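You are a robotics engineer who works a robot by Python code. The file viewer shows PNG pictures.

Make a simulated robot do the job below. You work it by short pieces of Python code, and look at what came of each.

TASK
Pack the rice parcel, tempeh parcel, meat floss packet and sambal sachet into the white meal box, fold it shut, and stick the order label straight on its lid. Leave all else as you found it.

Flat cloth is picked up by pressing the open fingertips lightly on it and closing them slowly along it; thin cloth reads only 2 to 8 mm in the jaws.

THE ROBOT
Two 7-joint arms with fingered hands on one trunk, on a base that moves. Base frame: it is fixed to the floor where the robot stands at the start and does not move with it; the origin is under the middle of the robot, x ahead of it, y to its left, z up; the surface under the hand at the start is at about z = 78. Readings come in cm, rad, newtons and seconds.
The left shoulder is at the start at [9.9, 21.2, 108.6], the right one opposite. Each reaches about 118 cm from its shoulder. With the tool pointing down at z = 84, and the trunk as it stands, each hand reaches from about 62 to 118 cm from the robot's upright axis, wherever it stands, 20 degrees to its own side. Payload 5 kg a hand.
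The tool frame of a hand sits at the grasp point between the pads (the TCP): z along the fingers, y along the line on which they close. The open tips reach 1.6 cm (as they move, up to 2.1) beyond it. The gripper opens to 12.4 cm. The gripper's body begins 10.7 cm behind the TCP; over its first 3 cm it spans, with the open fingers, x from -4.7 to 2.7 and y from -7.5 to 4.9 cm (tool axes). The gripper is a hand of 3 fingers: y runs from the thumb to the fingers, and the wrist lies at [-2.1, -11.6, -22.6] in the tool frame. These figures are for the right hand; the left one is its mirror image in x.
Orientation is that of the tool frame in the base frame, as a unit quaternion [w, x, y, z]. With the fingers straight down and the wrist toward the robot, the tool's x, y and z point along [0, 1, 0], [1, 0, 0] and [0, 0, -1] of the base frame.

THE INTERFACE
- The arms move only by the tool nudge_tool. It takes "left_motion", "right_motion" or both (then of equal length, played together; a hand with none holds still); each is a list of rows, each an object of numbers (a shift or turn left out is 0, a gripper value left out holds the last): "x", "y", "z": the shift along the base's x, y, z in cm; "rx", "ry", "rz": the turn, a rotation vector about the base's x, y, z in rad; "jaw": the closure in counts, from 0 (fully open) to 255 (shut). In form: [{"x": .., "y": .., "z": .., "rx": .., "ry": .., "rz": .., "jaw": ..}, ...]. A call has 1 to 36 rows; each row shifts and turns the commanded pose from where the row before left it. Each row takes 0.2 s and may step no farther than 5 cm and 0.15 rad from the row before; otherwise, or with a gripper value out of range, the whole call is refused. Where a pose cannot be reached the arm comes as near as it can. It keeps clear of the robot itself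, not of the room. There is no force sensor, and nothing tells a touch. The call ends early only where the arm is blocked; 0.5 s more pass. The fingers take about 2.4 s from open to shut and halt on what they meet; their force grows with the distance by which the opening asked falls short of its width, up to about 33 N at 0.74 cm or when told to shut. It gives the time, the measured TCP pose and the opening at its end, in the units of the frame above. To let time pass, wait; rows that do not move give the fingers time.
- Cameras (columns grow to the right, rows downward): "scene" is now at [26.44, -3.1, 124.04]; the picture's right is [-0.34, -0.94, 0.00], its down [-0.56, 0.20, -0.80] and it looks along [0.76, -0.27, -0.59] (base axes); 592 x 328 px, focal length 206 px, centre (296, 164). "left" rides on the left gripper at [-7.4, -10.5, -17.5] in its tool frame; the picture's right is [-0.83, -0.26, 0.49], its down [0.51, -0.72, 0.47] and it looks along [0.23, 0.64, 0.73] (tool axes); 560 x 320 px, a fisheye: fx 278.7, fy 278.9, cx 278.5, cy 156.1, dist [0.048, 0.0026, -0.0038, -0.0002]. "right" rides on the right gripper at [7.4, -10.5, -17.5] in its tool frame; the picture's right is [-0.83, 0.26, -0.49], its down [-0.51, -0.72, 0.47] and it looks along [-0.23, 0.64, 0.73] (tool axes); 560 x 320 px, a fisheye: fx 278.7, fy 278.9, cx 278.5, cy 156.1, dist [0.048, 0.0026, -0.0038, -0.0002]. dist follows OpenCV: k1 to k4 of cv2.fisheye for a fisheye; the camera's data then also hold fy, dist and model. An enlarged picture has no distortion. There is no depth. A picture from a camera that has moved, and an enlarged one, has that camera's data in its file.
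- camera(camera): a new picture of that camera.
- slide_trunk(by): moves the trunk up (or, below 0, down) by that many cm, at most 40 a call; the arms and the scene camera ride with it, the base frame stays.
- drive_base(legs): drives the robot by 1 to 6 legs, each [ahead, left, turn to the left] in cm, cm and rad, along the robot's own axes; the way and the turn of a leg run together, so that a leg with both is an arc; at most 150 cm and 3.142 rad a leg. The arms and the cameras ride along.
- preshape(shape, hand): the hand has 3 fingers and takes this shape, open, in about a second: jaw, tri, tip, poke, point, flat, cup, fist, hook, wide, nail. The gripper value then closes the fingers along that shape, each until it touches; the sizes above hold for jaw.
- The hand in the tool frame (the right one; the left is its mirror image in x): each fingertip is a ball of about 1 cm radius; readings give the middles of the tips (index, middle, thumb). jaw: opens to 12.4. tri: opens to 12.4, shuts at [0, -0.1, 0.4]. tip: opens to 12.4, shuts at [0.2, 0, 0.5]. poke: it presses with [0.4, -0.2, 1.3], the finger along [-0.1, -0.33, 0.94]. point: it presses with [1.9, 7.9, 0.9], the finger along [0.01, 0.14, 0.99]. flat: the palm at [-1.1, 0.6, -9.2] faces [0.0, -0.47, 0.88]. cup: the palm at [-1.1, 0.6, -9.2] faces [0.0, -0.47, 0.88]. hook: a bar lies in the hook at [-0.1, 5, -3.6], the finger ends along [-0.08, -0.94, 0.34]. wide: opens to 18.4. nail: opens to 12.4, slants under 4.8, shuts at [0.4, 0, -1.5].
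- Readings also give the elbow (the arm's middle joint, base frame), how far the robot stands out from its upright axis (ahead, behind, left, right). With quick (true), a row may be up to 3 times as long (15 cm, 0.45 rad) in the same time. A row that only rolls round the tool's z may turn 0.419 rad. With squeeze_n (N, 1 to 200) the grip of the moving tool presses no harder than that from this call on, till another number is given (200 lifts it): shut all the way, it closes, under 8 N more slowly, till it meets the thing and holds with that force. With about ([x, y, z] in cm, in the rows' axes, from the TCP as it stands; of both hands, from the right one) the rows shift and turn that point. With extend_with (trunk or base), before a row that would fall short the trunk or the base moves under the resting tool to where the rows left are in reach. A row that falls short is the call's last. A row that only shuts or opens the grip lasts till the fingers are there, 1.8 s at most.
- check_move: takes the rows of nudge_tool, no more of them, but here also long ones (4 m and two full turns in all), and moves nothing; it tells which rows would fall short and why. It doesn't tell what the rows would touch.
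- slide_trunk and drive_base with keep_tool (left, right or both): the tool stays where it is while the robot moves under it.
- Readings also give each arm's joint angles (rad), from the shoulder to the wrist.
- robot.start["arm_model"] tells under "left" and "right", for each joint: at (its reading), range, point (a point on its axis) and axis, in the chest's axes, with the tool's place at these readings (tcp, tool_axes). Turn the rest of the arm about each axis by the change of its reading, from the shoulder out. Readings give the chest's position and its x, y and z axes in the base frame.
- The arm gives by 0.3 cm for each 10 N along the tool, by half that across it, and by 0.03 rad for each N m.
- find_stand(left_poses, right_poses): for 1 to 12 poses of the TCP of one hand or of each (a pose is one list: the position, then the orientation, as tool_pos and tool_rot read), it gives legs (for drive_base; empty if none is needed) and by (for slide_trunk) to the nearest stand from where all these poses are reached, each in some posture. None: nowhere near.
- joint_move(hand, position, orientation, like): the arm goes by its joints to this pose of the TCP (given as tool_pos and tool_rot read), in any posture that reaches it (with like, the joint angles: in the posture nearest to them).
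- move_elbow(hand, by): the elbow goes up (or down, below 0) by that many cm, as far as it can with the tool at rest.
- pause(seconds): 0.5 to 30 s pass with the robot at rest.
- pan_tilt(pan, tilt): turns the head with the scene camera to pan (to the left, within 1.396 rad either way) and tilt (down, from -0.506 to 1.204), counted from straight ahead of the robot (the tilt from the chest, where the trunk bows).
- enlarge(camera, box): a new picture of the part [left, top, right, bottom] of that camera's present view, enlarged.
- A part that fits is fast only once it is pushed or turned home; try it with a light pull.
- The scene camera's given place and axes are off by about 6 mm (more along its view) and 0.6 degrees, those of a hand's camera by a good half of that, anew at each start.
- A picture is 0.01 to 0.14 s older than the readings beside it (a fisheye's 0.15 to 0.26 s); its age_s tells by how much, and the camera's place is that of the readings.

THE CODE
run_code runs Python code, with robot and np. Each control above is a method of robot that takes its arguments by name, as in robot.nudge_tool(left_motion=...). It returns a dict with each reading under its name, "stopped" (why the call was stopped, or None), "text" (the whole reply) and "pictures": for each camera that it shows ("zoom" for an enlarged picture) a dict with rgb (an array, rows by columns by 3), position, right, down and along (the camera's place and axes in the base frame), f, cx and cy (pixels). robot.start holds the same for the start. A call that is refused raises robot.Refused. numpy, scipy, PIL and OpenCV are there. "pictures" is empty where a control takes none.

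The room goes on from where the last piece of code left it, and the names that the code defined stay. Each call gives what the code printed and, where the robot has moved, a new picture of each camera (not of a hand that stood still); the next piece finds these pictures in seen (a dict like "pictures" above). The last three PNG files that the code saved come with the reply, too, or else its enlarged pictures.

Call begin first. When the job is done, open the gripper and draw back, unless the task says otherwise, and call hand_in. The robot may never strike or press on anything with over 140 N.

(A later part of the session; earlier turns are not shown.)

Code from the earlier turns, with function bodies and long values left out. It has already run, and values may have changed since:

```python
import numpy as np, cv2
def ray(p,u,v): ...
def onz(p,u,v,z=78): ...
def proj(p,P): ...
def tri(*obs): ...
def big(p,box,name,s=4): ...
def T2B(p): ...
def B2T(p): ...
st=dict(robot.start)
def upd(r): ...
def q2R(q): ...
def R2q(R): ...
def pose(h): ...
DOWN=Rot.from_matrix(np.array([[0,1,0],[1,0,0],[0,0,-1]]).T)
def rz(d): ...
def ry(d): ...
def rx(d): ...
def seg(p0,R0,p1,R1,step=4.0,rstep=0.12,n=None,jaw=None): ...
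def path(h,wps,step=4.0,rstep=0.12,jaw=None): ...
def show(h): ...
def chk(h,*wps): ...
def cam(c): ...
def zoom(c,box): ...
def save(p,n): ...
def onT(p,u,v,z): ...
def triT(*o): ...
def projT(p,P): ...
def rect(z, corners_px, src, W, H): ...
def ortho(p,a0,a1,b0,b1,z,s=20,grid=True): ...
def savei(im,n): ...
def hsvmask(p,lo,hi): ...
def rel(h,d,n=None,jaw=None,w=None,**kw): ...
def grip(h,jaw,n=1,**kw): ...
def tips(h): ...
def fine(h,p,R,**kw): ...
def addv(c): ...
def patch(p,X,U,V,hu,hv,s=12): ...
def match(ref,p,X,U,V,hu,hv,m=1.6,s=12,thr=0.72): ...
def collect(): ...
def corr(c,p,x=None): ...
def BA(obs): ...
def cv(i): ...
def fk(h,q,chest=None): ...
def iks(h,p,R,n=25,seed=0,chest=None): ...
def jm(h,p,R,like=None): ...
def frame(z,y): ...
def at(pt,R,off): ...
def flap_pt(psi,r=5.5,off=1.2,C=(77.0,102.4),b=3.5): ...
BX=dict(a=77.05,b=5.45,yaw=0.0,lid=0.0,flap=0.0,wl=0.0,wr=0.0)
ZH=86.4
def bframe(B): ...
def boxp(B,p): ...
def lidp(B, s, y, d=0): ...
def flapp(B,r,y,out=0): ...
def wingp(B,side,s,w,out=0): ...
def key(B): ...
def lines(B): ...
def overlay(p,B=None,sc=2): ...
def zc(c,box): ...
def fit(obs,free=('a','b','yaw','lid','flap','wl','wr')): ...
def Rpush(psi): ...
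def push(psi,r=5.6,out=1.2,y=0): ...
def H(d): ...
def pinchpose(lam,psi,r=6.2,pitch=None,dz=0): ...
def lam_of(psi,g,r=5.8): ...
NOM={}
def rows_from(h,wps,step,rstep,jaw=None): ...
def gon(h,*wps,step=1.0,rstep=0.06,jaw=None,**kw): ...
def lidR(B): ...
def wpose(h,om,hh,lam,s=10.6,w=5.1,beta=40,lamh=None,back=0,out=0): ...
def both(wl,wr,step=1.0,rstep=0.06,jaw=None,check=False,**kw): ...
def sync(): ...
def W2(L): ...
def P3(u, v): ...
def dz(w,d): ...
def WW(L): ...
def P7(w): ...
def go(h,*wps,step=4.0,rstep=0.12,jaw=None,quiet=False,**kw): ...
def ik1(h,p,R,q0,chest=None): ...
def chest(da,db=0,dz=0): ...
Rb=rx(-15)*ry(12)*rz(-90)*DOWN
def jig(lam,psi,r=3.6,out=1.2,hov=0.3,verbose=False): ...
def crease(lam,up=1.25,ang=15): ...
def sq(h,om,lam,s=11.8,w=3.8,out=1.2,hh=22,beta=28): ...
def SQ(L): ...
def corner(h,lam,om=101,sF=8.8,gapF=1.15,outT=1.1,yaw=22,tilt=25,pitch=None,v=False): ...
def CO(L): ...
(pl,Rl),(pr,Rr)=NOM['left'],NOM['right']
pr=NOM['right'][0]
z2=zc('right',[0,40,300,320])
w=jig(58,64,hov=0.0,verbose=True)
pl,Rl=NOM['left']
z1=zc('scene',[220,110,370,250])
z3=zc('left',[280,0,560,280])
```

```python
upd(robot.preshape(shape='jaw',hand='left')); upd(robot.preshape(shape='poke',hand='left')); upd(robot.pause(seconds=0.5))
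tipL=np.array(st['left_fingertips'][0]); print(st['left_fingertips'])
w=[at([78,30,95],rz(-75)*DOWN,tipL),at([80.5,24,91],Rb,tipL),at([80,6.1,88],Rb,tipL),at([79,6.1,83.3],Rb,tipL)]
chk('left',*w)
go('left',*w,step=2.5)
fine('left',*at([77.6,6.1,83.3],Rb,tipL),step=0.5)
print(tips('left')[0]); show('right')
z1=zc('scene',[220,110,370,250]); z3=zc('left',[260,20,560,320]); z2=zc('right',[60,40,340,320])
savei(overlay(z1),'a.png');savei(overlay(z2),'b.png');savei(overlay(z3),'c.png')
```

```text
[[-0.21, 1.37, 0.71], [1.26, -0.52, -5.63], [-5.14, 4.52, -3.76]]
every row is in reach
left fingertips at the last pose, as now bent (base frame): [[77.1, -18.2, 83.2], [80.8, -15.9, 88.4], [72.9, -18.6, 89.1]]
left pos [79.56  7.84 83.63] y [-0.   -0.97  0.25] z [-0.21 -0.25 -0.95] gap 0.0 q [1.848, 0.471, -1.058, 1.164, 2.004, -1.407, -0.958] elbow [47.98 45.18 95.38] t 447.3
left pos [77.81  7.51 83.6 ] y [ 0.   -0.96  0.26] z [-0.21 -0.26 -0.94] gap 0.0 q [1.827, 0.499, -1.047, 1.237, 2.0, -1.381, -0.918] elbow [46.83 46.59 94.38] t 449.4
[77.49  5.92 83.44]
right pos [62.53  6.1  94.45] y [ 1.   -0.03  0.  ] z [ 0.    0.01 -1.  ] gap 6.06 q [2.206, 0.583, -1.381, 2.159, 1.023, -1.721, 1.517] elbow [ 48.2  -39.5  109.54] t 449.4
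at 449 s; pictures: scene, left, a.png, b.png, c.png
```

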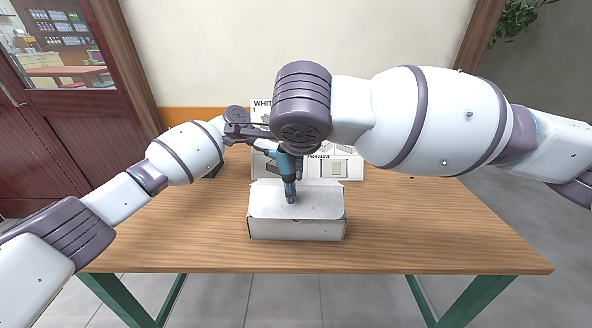

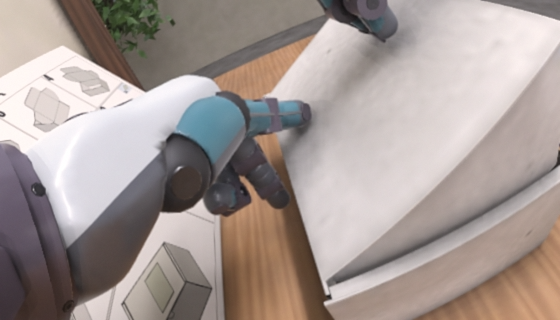

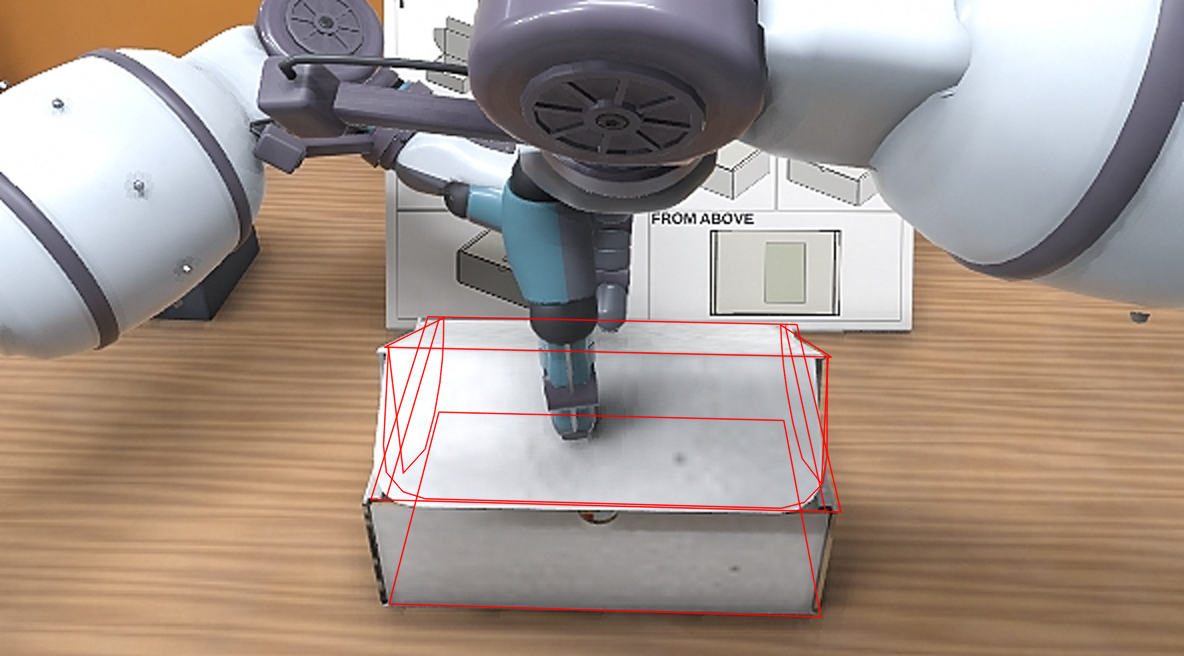

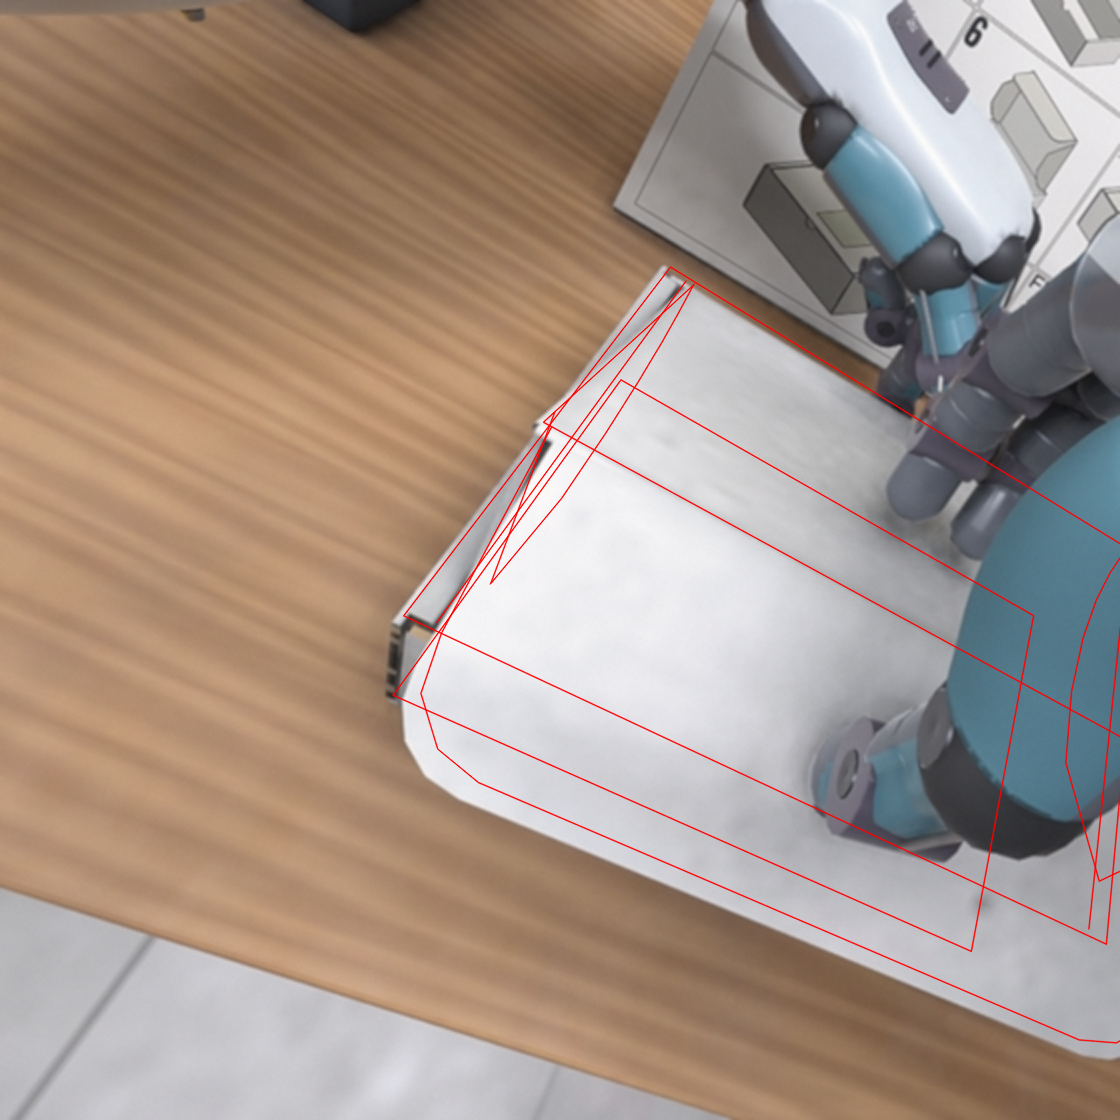

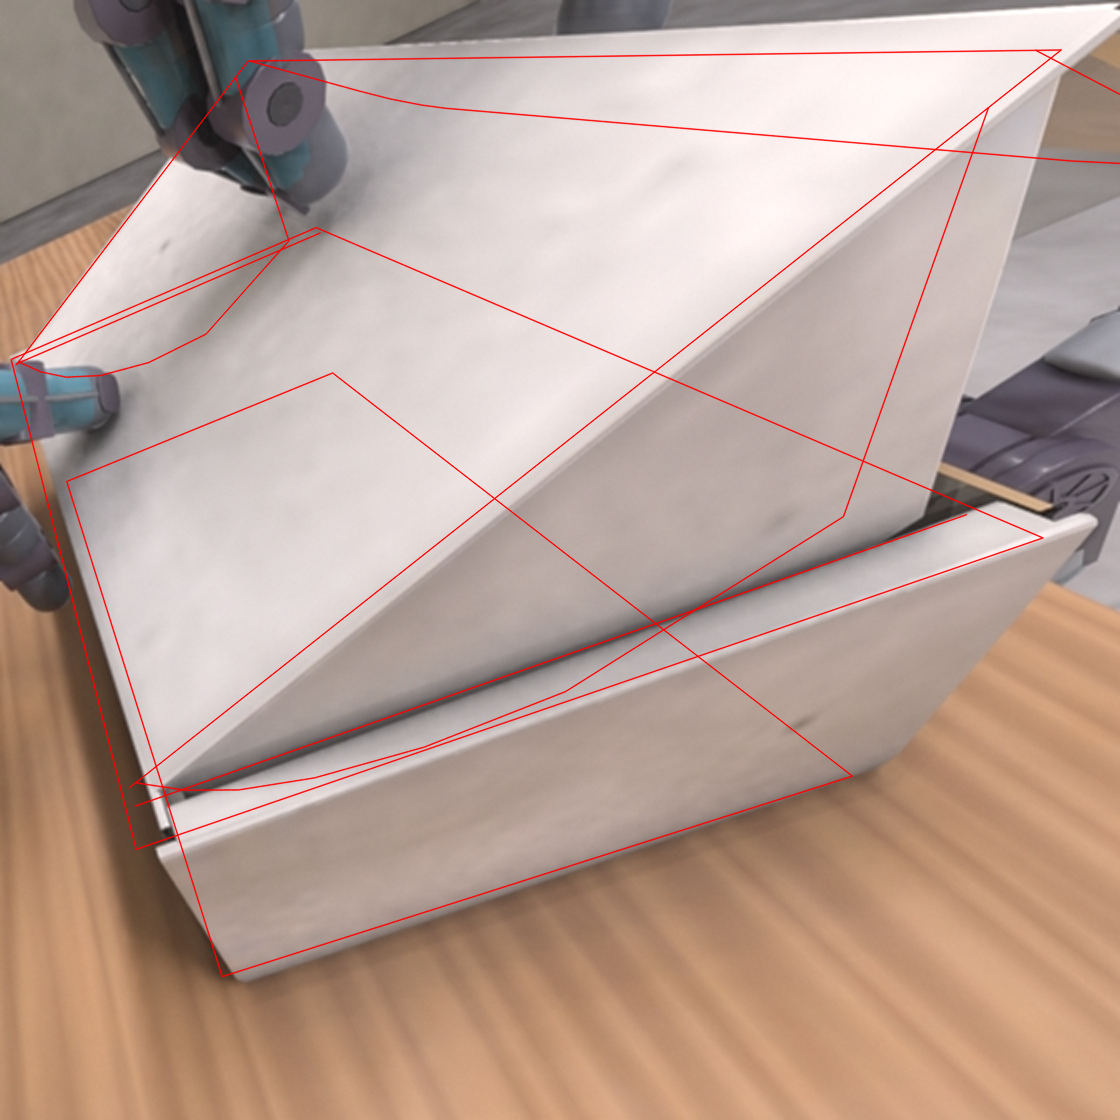

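```python
p,R=pose('left')
go('left',(p+[1.5,0,1.5],None),(p+[3.5,4,9],None),step=1.5)
upd(robot.preshape(shape='jaw',hand='left')); grip('left',255,n=4,squeeze_n=15)
tipL=np.array(st['left_fingertips'][0]); mid=np.array([-0.8,0,0.45])
go('left',at([79.5,6.0,87],Rb,mid),at([78.6,6.0,83.3],Rb,mid),step=1.5)
z1=zc('scene',[220,110,370,250]); z3=zc('left',[260,20,560,320]); z2=zc('right',[60,40,340,320])
save(z1,'a.png');save(z2,'b.png');save(z3,'c.png')
```

```text
left pos [81.51 11.62 92.29] y [ 0.   -0.97  0.26] z [-0.2  -0.25 -0.95] gap 0.0 q [1.951, 0.476, -1.011, 1.093, 2.033, -1.518, -0.935] elbow [48.64 45.41 99.75] t 451.6
left gap 0.46 tips [[-0.55, 3.94, 0.52], [1.57, 0.6, 0.47], [-3.73, 5.82, -4.02]]
left pos [79.24  5.8  83.42] y [ 0.   -0.97  0.26] z [-0.2  -0.25 -0.95] gap 0.31 q [1.847, 0.454, -1.061, 1.178, 1.991, -1.377, -0.937] elbow [48.03 44.29 94.8 ] t 461.2
at 461 s; pictures: scene, left, a.png, b.png, c.png
```

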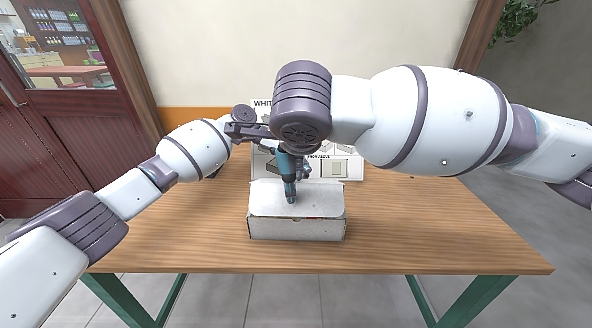

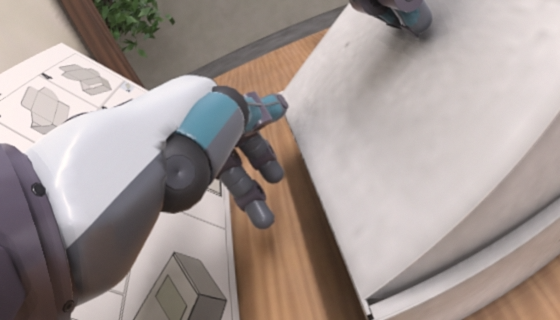

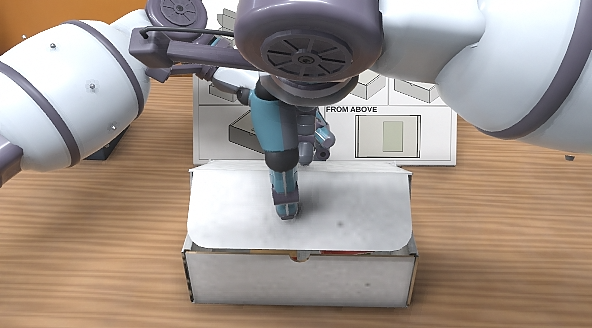

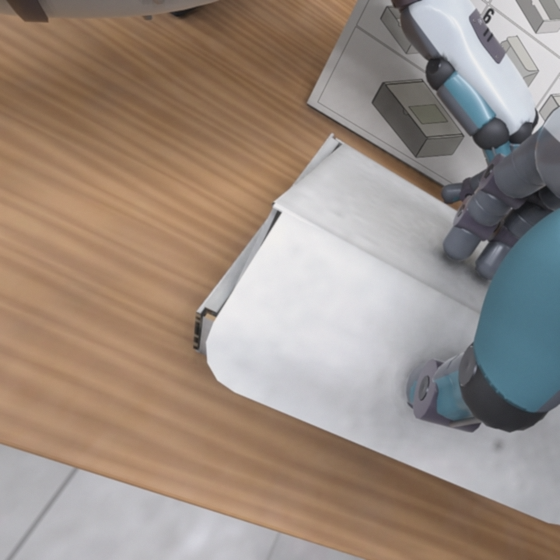

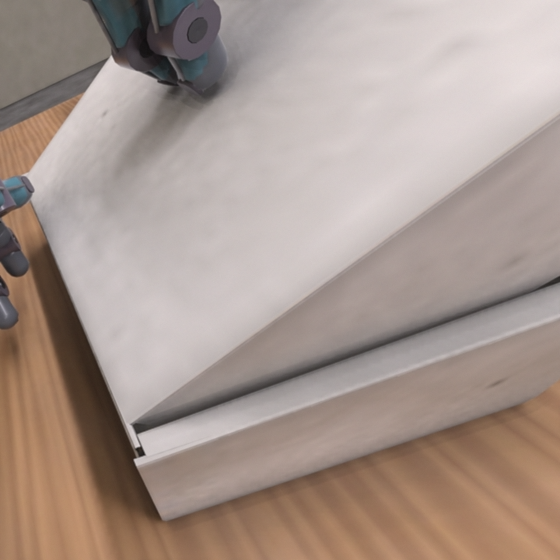

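```python
p,R=pose('left')
go('left',(p+[1.5,1,4],None),(p+[2,12,9],None),([77,32,98],rz(-70)*DOWN),step=2.5)
for s in ('flat','jaw'):
    upd(robot.preshape(shape=s,hand='left')); upd(robot.pause(seconds=1)); print(s,st['left_fingertips'],st['left_finger_gap'])
```

```text
left pos [76.95 32.01 98.07] y [ 0.34 -0.94 -0.01] z [-0.01  0.   -1.  ] gap 0.29 q [2.028, 0.892, -1.045, 1.489, 1.819, -1.442, -0.637] elbow [ 37.91  61.76 104.81] t 464.6
flat [[-1.61, 11.8, -3.04], [1.49, 13.11, -2.42], [-5.07, 6.99, -5.8]] 11.88
jaw [[-0.75, 7.05, 0.37], [1.45, 7.06, 0.49], [-0.01, -7.25, 0.16]] 11.92
at 468 s; pictures: scene, left
```

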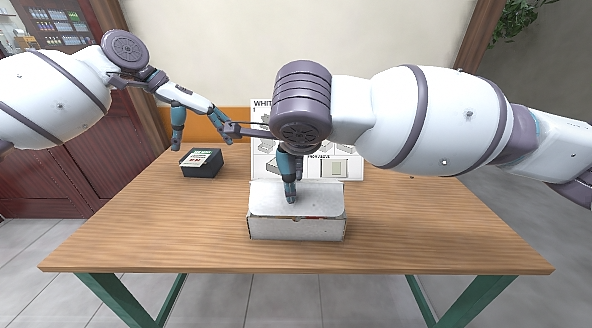

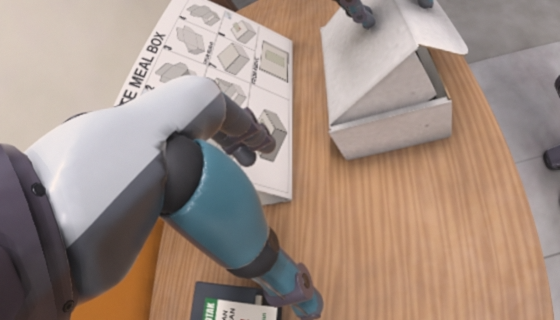

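```python
z3=zc('left',[300,0,490,170]); save(z3,'c.png')
grip('left',235,n=3,squeeze_n=15)
go('left',at([80.5,24,91],Rb,mid),at([80,6.0,88],Rb,mid),at([78.6,6.0,83.3],Rb,mid),step=2.5)
print(st['left_fingertips'])
z1=zc('scene',[220,110,370,250]); z4=zc('left',[260,20,560,320]); z2=zc('right',[60,40,340,320])
save(z2,'b.png');save(z4,'a.png')
```

```text
left gap 0.8 tips [[-0.89, 1.46, 0.49], [1.6, 1.4, 0.47], [0.02, -1.48, 0.39]]
left pos [79.66  6.01 83.7 ] y [ 0.   -0.97  0.26] z [-0.21 -0.25 -0.94] gap 0.87 q [1.857, 0.452, -1.072, 1.161, 2.007, -1.382, -0.948] elbow [48.36 44.49 95.2 ] t 475.3
[[-0.89, 1.46, 0.49], [1.6, 1.4, 0.47], [0.03, -1.61, 0.37]]
at 475 s; pictures: scene, left, c.png, b.png, a.png
```

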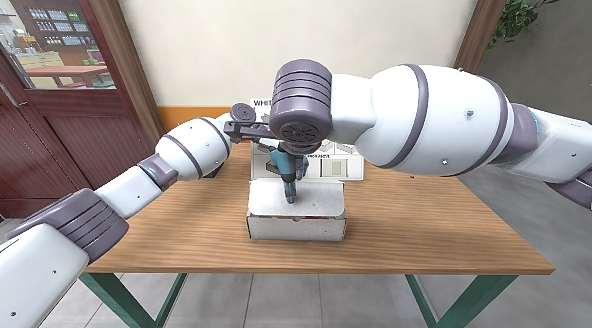

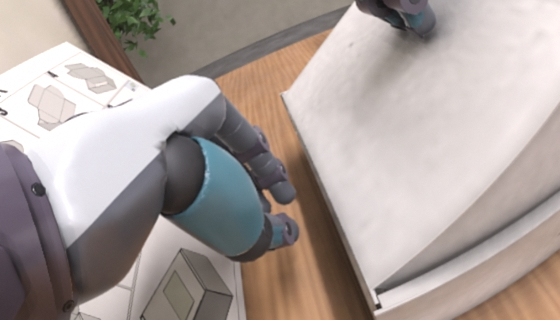

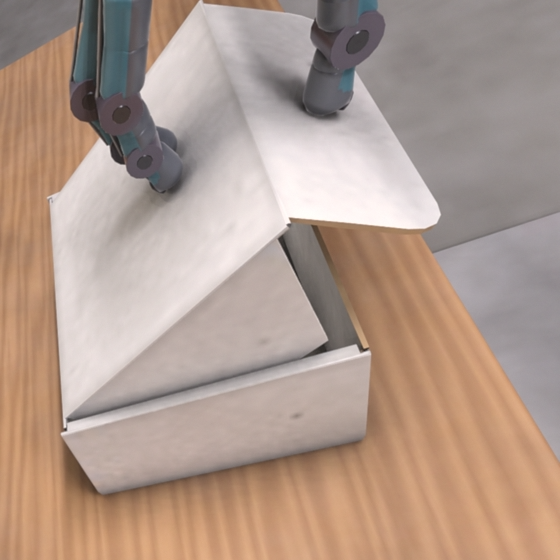

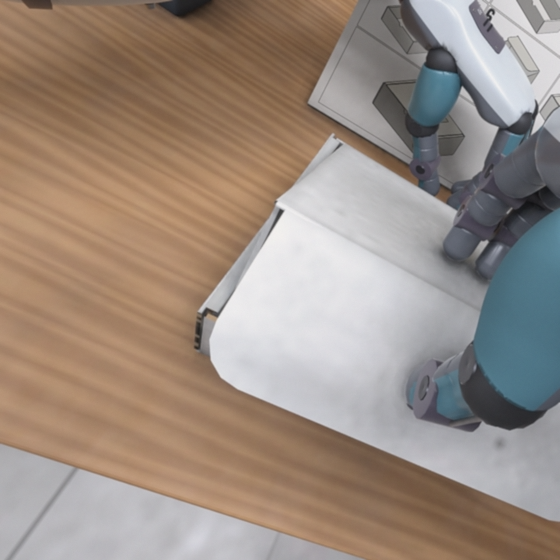

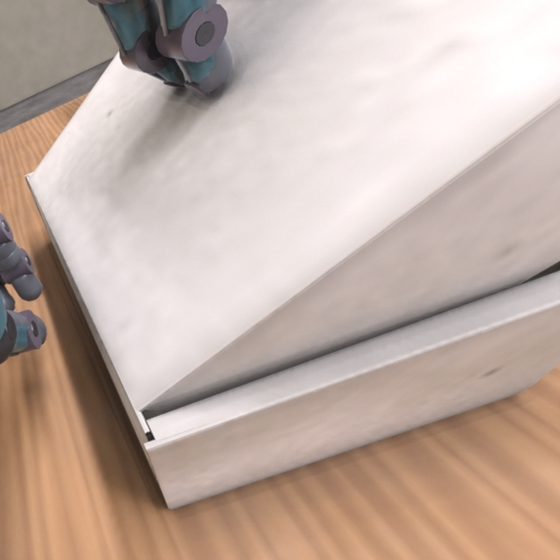

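```python
BX.update(a=75.5,lid=56,wl=90)
fit([(z3,dict(FLt=(370,351),FLb=(365,440),BLb=(103,493),hL=(65,430),hR=(51,198),lidTL=(287,223),lidTR=(203,4),wLtip=(327,344),wLroot=(278,238),fL=(437,224))),(z2,dict(hL=(335,138),lidTL=(277,205),FLt=(199,312),FLb=(194,349))),(z4,dict(hL=(147,437),hR=(29,177),BLb=(169,508)))],free=('a','b','yaw','lid','flap','wl'))
savei(overlay(z3),'c.png')
BF=dict(BX)
tipL=np.array(st['left_fingertips'][0])
tgt=boxp(BF,[1.55,1.5,83.3]); print(tgt)
fine('left',*at(tgt,Rb,tipL),step=0.5); print(tips('left'),tips('right'))
z4=zc('left',[260,20,560,320]);savei(overlay(z4),'a.png')
```

```text
{'a': 75.7, 'b': 4.5, 'yaw': -0.7, 'lid': 56.8, 'flap': 65.2, 'wl': 85.7, 'wr': 87} res [ 0  2  0 -1 -1  1  1 -2  0  0  3 -1  0 -3  0  0 -1 -1  2  1 -2 -1  0  0 -1  1  1  3 -3  1 -3  0 -5  2]
[77.26  5.94 83.3 ]
left pos [78.2   7.75 83.37] y [ 0.   -0.97  0.26] z [-0.2  -0.25 -0.95] gap 0.87 q [1.834, 0.499, -1.059, 1.227, 2.007, -1.375, -0.932] elbow [46.95 46.39 94.7 ] t 477.1
[[77.23  6.26 83.46]
 [79.68  6.19 82.97]
 [78.16  9.21 82.6 ]] [[66.51  6.83 93.91]
 [66.4   4.55 93.92]
 [58.32  6.23 93.98]]
at 477 s; pictures: scene, left, c.png, a.png
```

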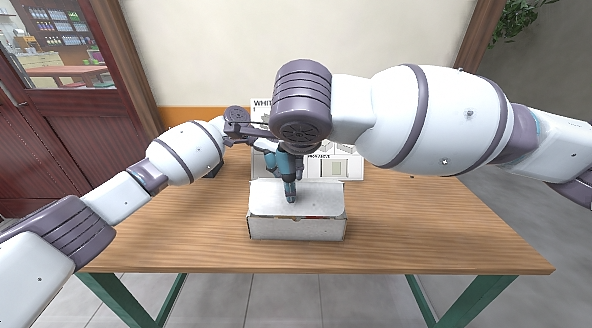

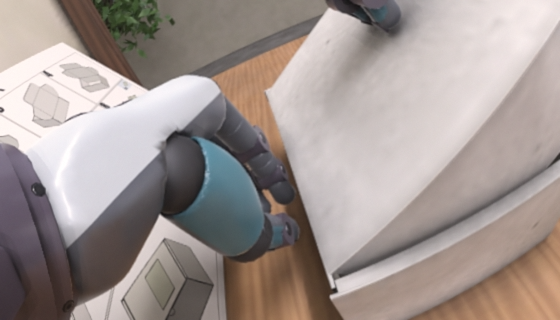

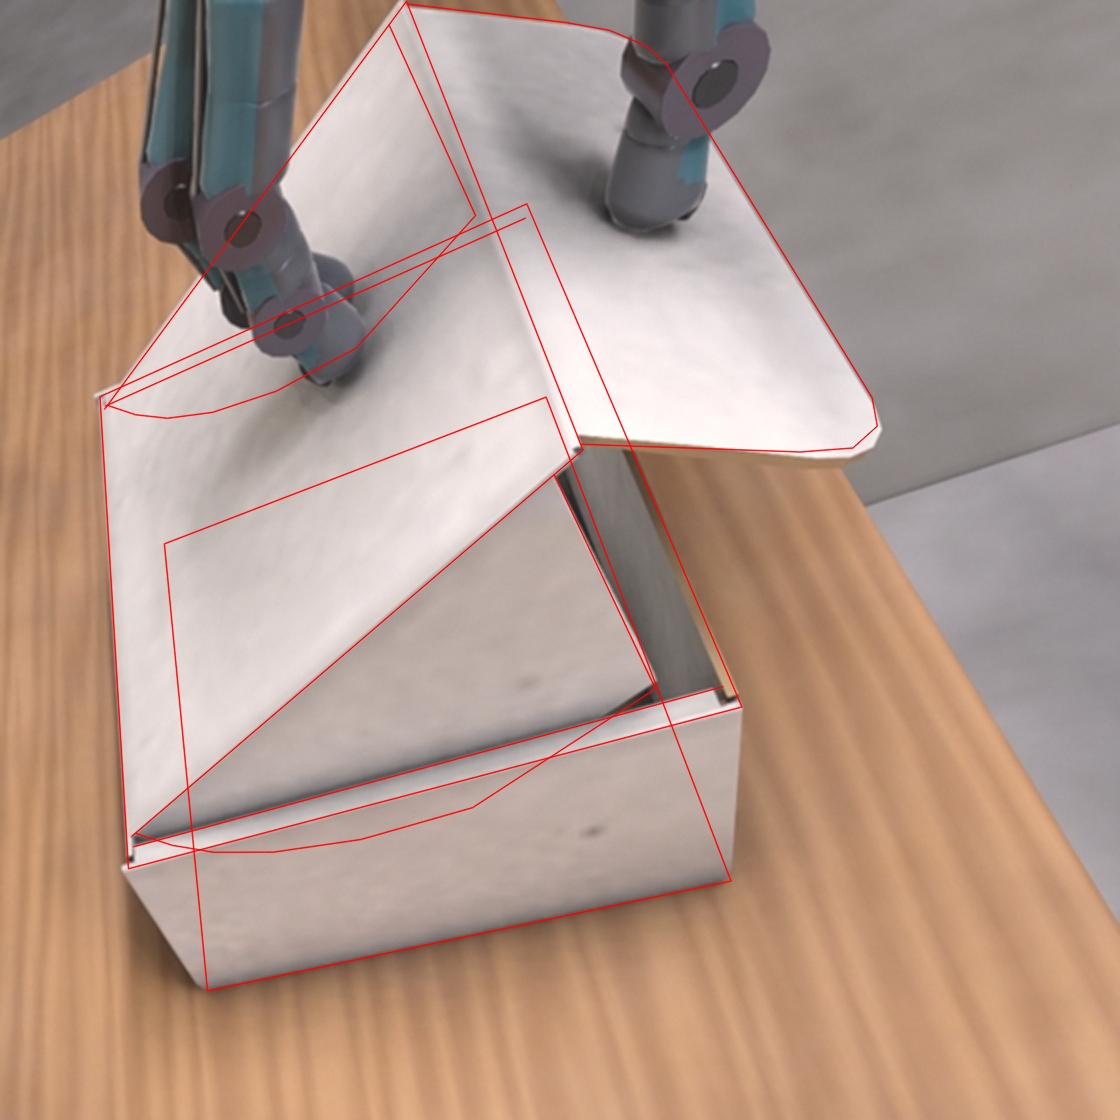

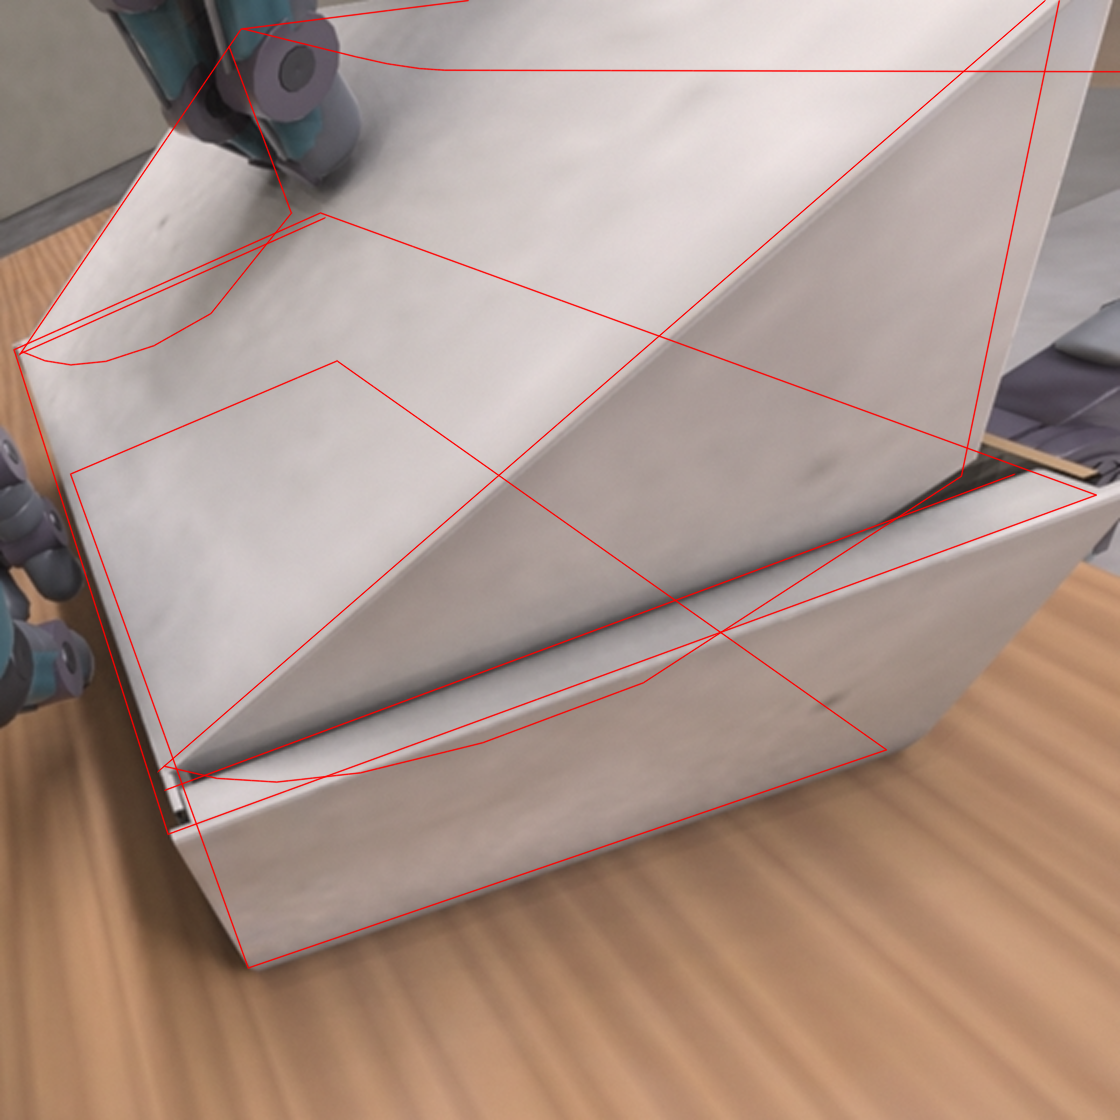

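```python
rel('left',[-0.3,0,0],n=1)
TB=np.array(st['right_fingertips'][2]); YP=1.5
NOM['right']=pose('right')
W=[jig(*a,out=1.15,hov=0.0,verbose=True) for a in ((56,72),(55,80),(55,88),(55,96),(55.5,103),(57,110))]
gon('right',*W,step=0.35,rstep=0.04)
Bp=dict(BF,lid=57,flap=110)
z1=zc('scene',[220,110,370,250]); z4=zc('left',[300,0,560,260]); z2=zc('right',[60,40,340,320])
savei(overlay(z1,Bp),'a.png');savei(overlay(z2,Bp),'b.png');savei(overlay(z4,Bp),'c.png')
```

```text
56 72 T [58.9   6.15 94.04] s 11.3 pitch 0 tip [-19.17   0.22   4.33]
55 80 T [59.24  6.15 93.84] s 11.1 pitch 0.5 tip [-18.41   0.21   3.87]
55 88 T [59.52  6.15 93.39] s 10.8 pitch 2.4 tip [-17.62   0.2    3.19]
55 96 T [59.85  6.14 92.99] s 10.4 pitch 3.7 tip [-16.74   0.19   2.62]
55.5 103 T [60.13  6.14 92.53] s 10.0 pitch 4.7 tip [-15.93   0.18   2.08]
57 110 T [60.36  6.14 91.87] s 9.5 pitch 6.3 tip [-15.1    0.17   1.41]
right pos [64.21  6.15 92.84] y [ 0.99 -0.01  0.1 ] z [ 0.1  -0.   -0.99] gap 6.09 q [2.182, 0.59, -1.421, 2.178, 0.883, -1.688, 1.513] elbow [ 47.98 -39.78 108.  ] t 480.6
  dev [-0.13  0.04  0.22] [-0.12  0.49  0.15] [[0.81, 4.03, 0.52], [-1.47, 3.98, 0.49], [-0.02, -4.22, 0.2]]
at 481 s; pictures: scene, right, a.png, b.png, c.png
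```

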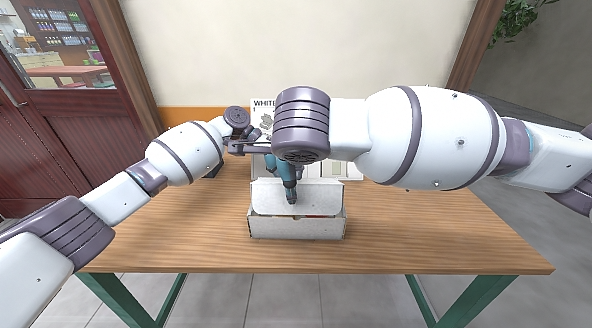

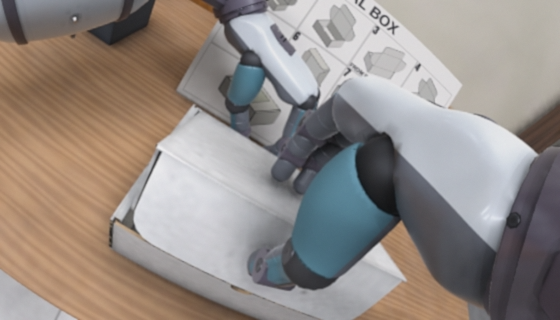

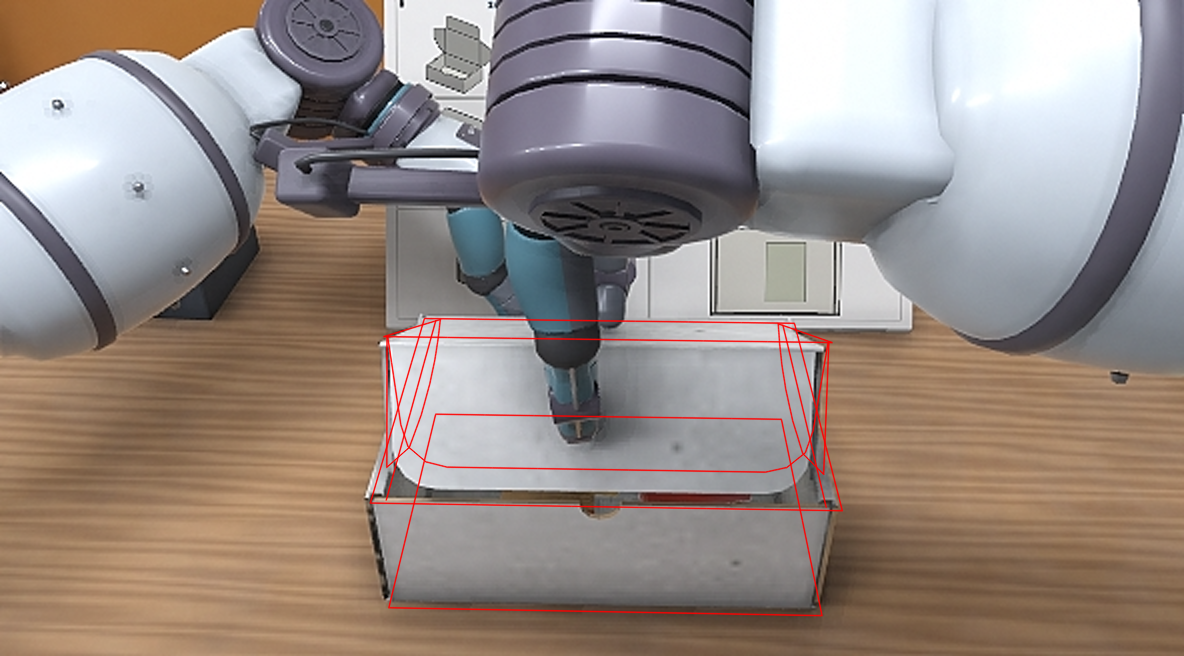

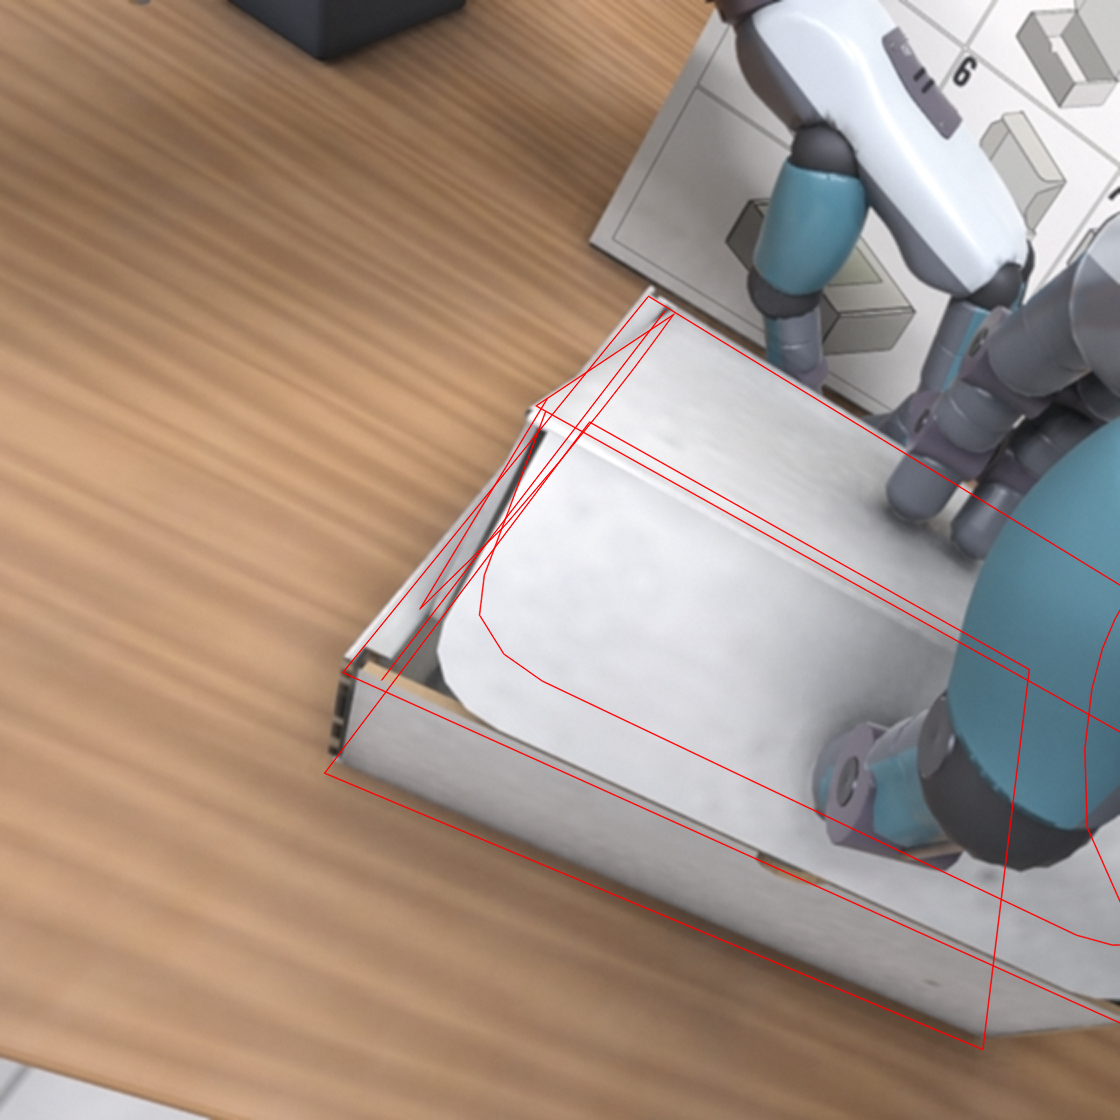

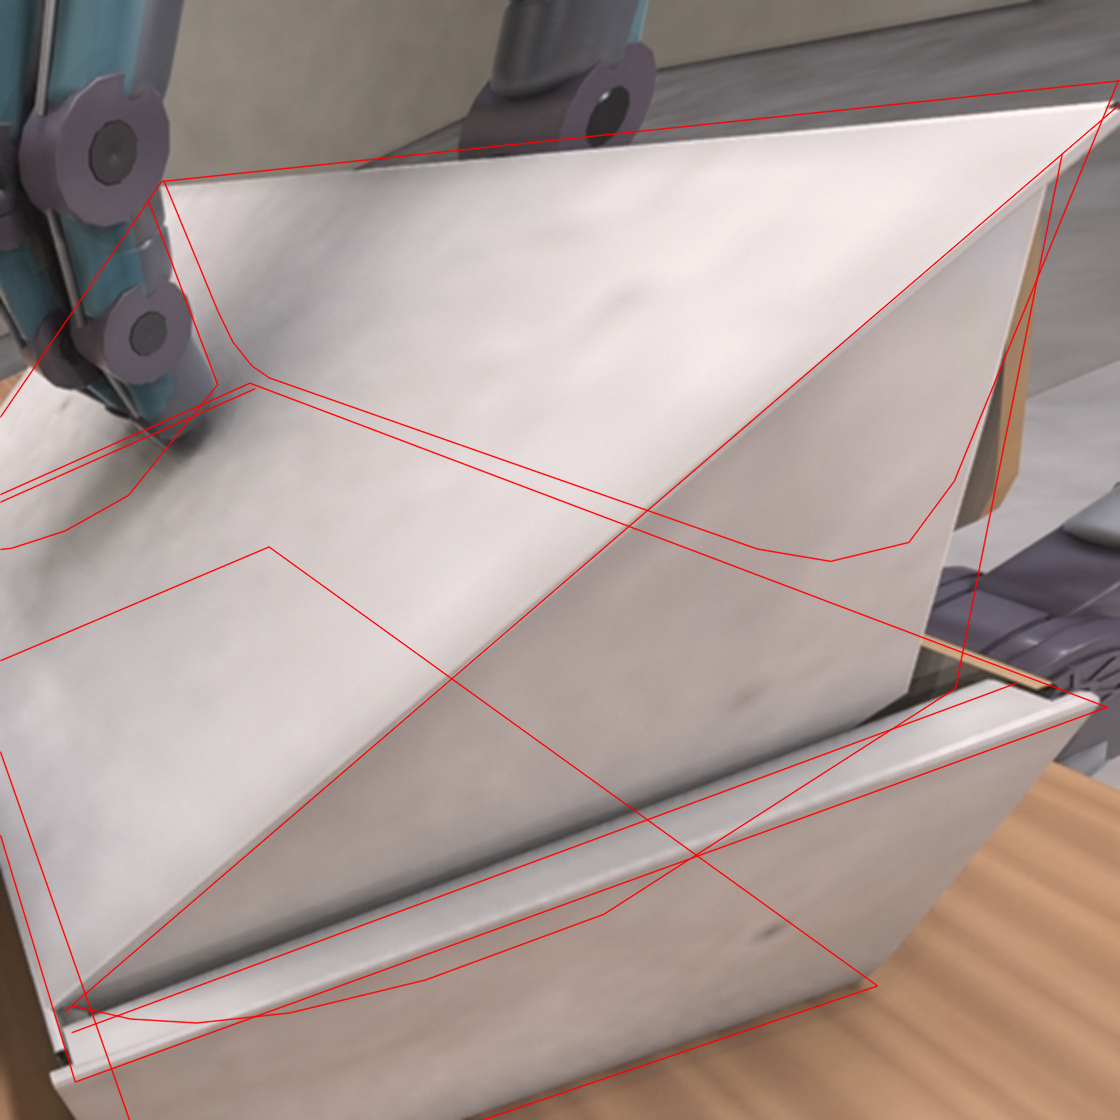

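```python
BX.update(lid=58,flap=97)
fit([(z1,H(dict(FLt=(365,498),FRt=(836,503),FLb=(386,601),FRb=(816,608),lidTL=(384,344),lidTR=(824,347),fTL=(437,488),fTR=(765,493)))),(z2,H(dict(hL=(652,291),lidTL=(530,412),FLt=(343,660),FLb=(330,755),fTL=(505,733)))),(z4,H(dict(FLt=(1092,694),hL=(62,1055),lidTR=(165,184),wLtip=(908,693),wLroot=(1046,186))))],free=('a','b','yaw','lid','flap','wl'))
print(flapp(BX,7.6,0)-boxp(BX,[0,0,ZH]),tips('right'))
p,R=NOM['right']
gon('right',(p+[0.7,0,-0.05],R),step=0.25)
z1=zc('scene',[220,110,370,250]); z4=zc('left',[300,0,560,260]); z2=zc('right',[60,40,340,320])
savei(overlay(z1),'a.png');savei(overlay(z2),'b.png');savei(overlay(z4),'c.png')
```

```text
{'a': 75.9, 'b': 4.5, 'yaw': -0.9, 'lid': 58.1, 'flap': 94.7, 'wl': 88.4, 'wr': 87} res [ 2  0  2  2  2  1  1  2  1 -2  1  0 -3 -2  6 -1  2  3  4  1  2  1  0  5 -9 -1  2 10  2  3  0  2 -1  2  0  0]
[-17.06   0.26   1.69] [[68.28  6.93 92.73]
 [68.21  4.65 92.76]
 [60.04  6.17 92.21]]
right pos [65.07  6.09 92.71] y [ 0.99 -0.01  0.1 ] z [ 0.1  -0.   -0.99] gap 6.11 q [2.18, 0.588, -1.421, 2.161, 0.88, -1.679, 1.499] elbow [ 48.17 -39.67 107.98] t 481.7
  dev [ 0.03 -0.02  0.14] [-0.19  0.39  0.15] [[0.81, 4.03, 0.52], [-1.47, 3.98, 0.49], [0.01, -4.22, 0.31]]
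at 482 s; pictures: scene, right, a.png, b.png, c.png
```

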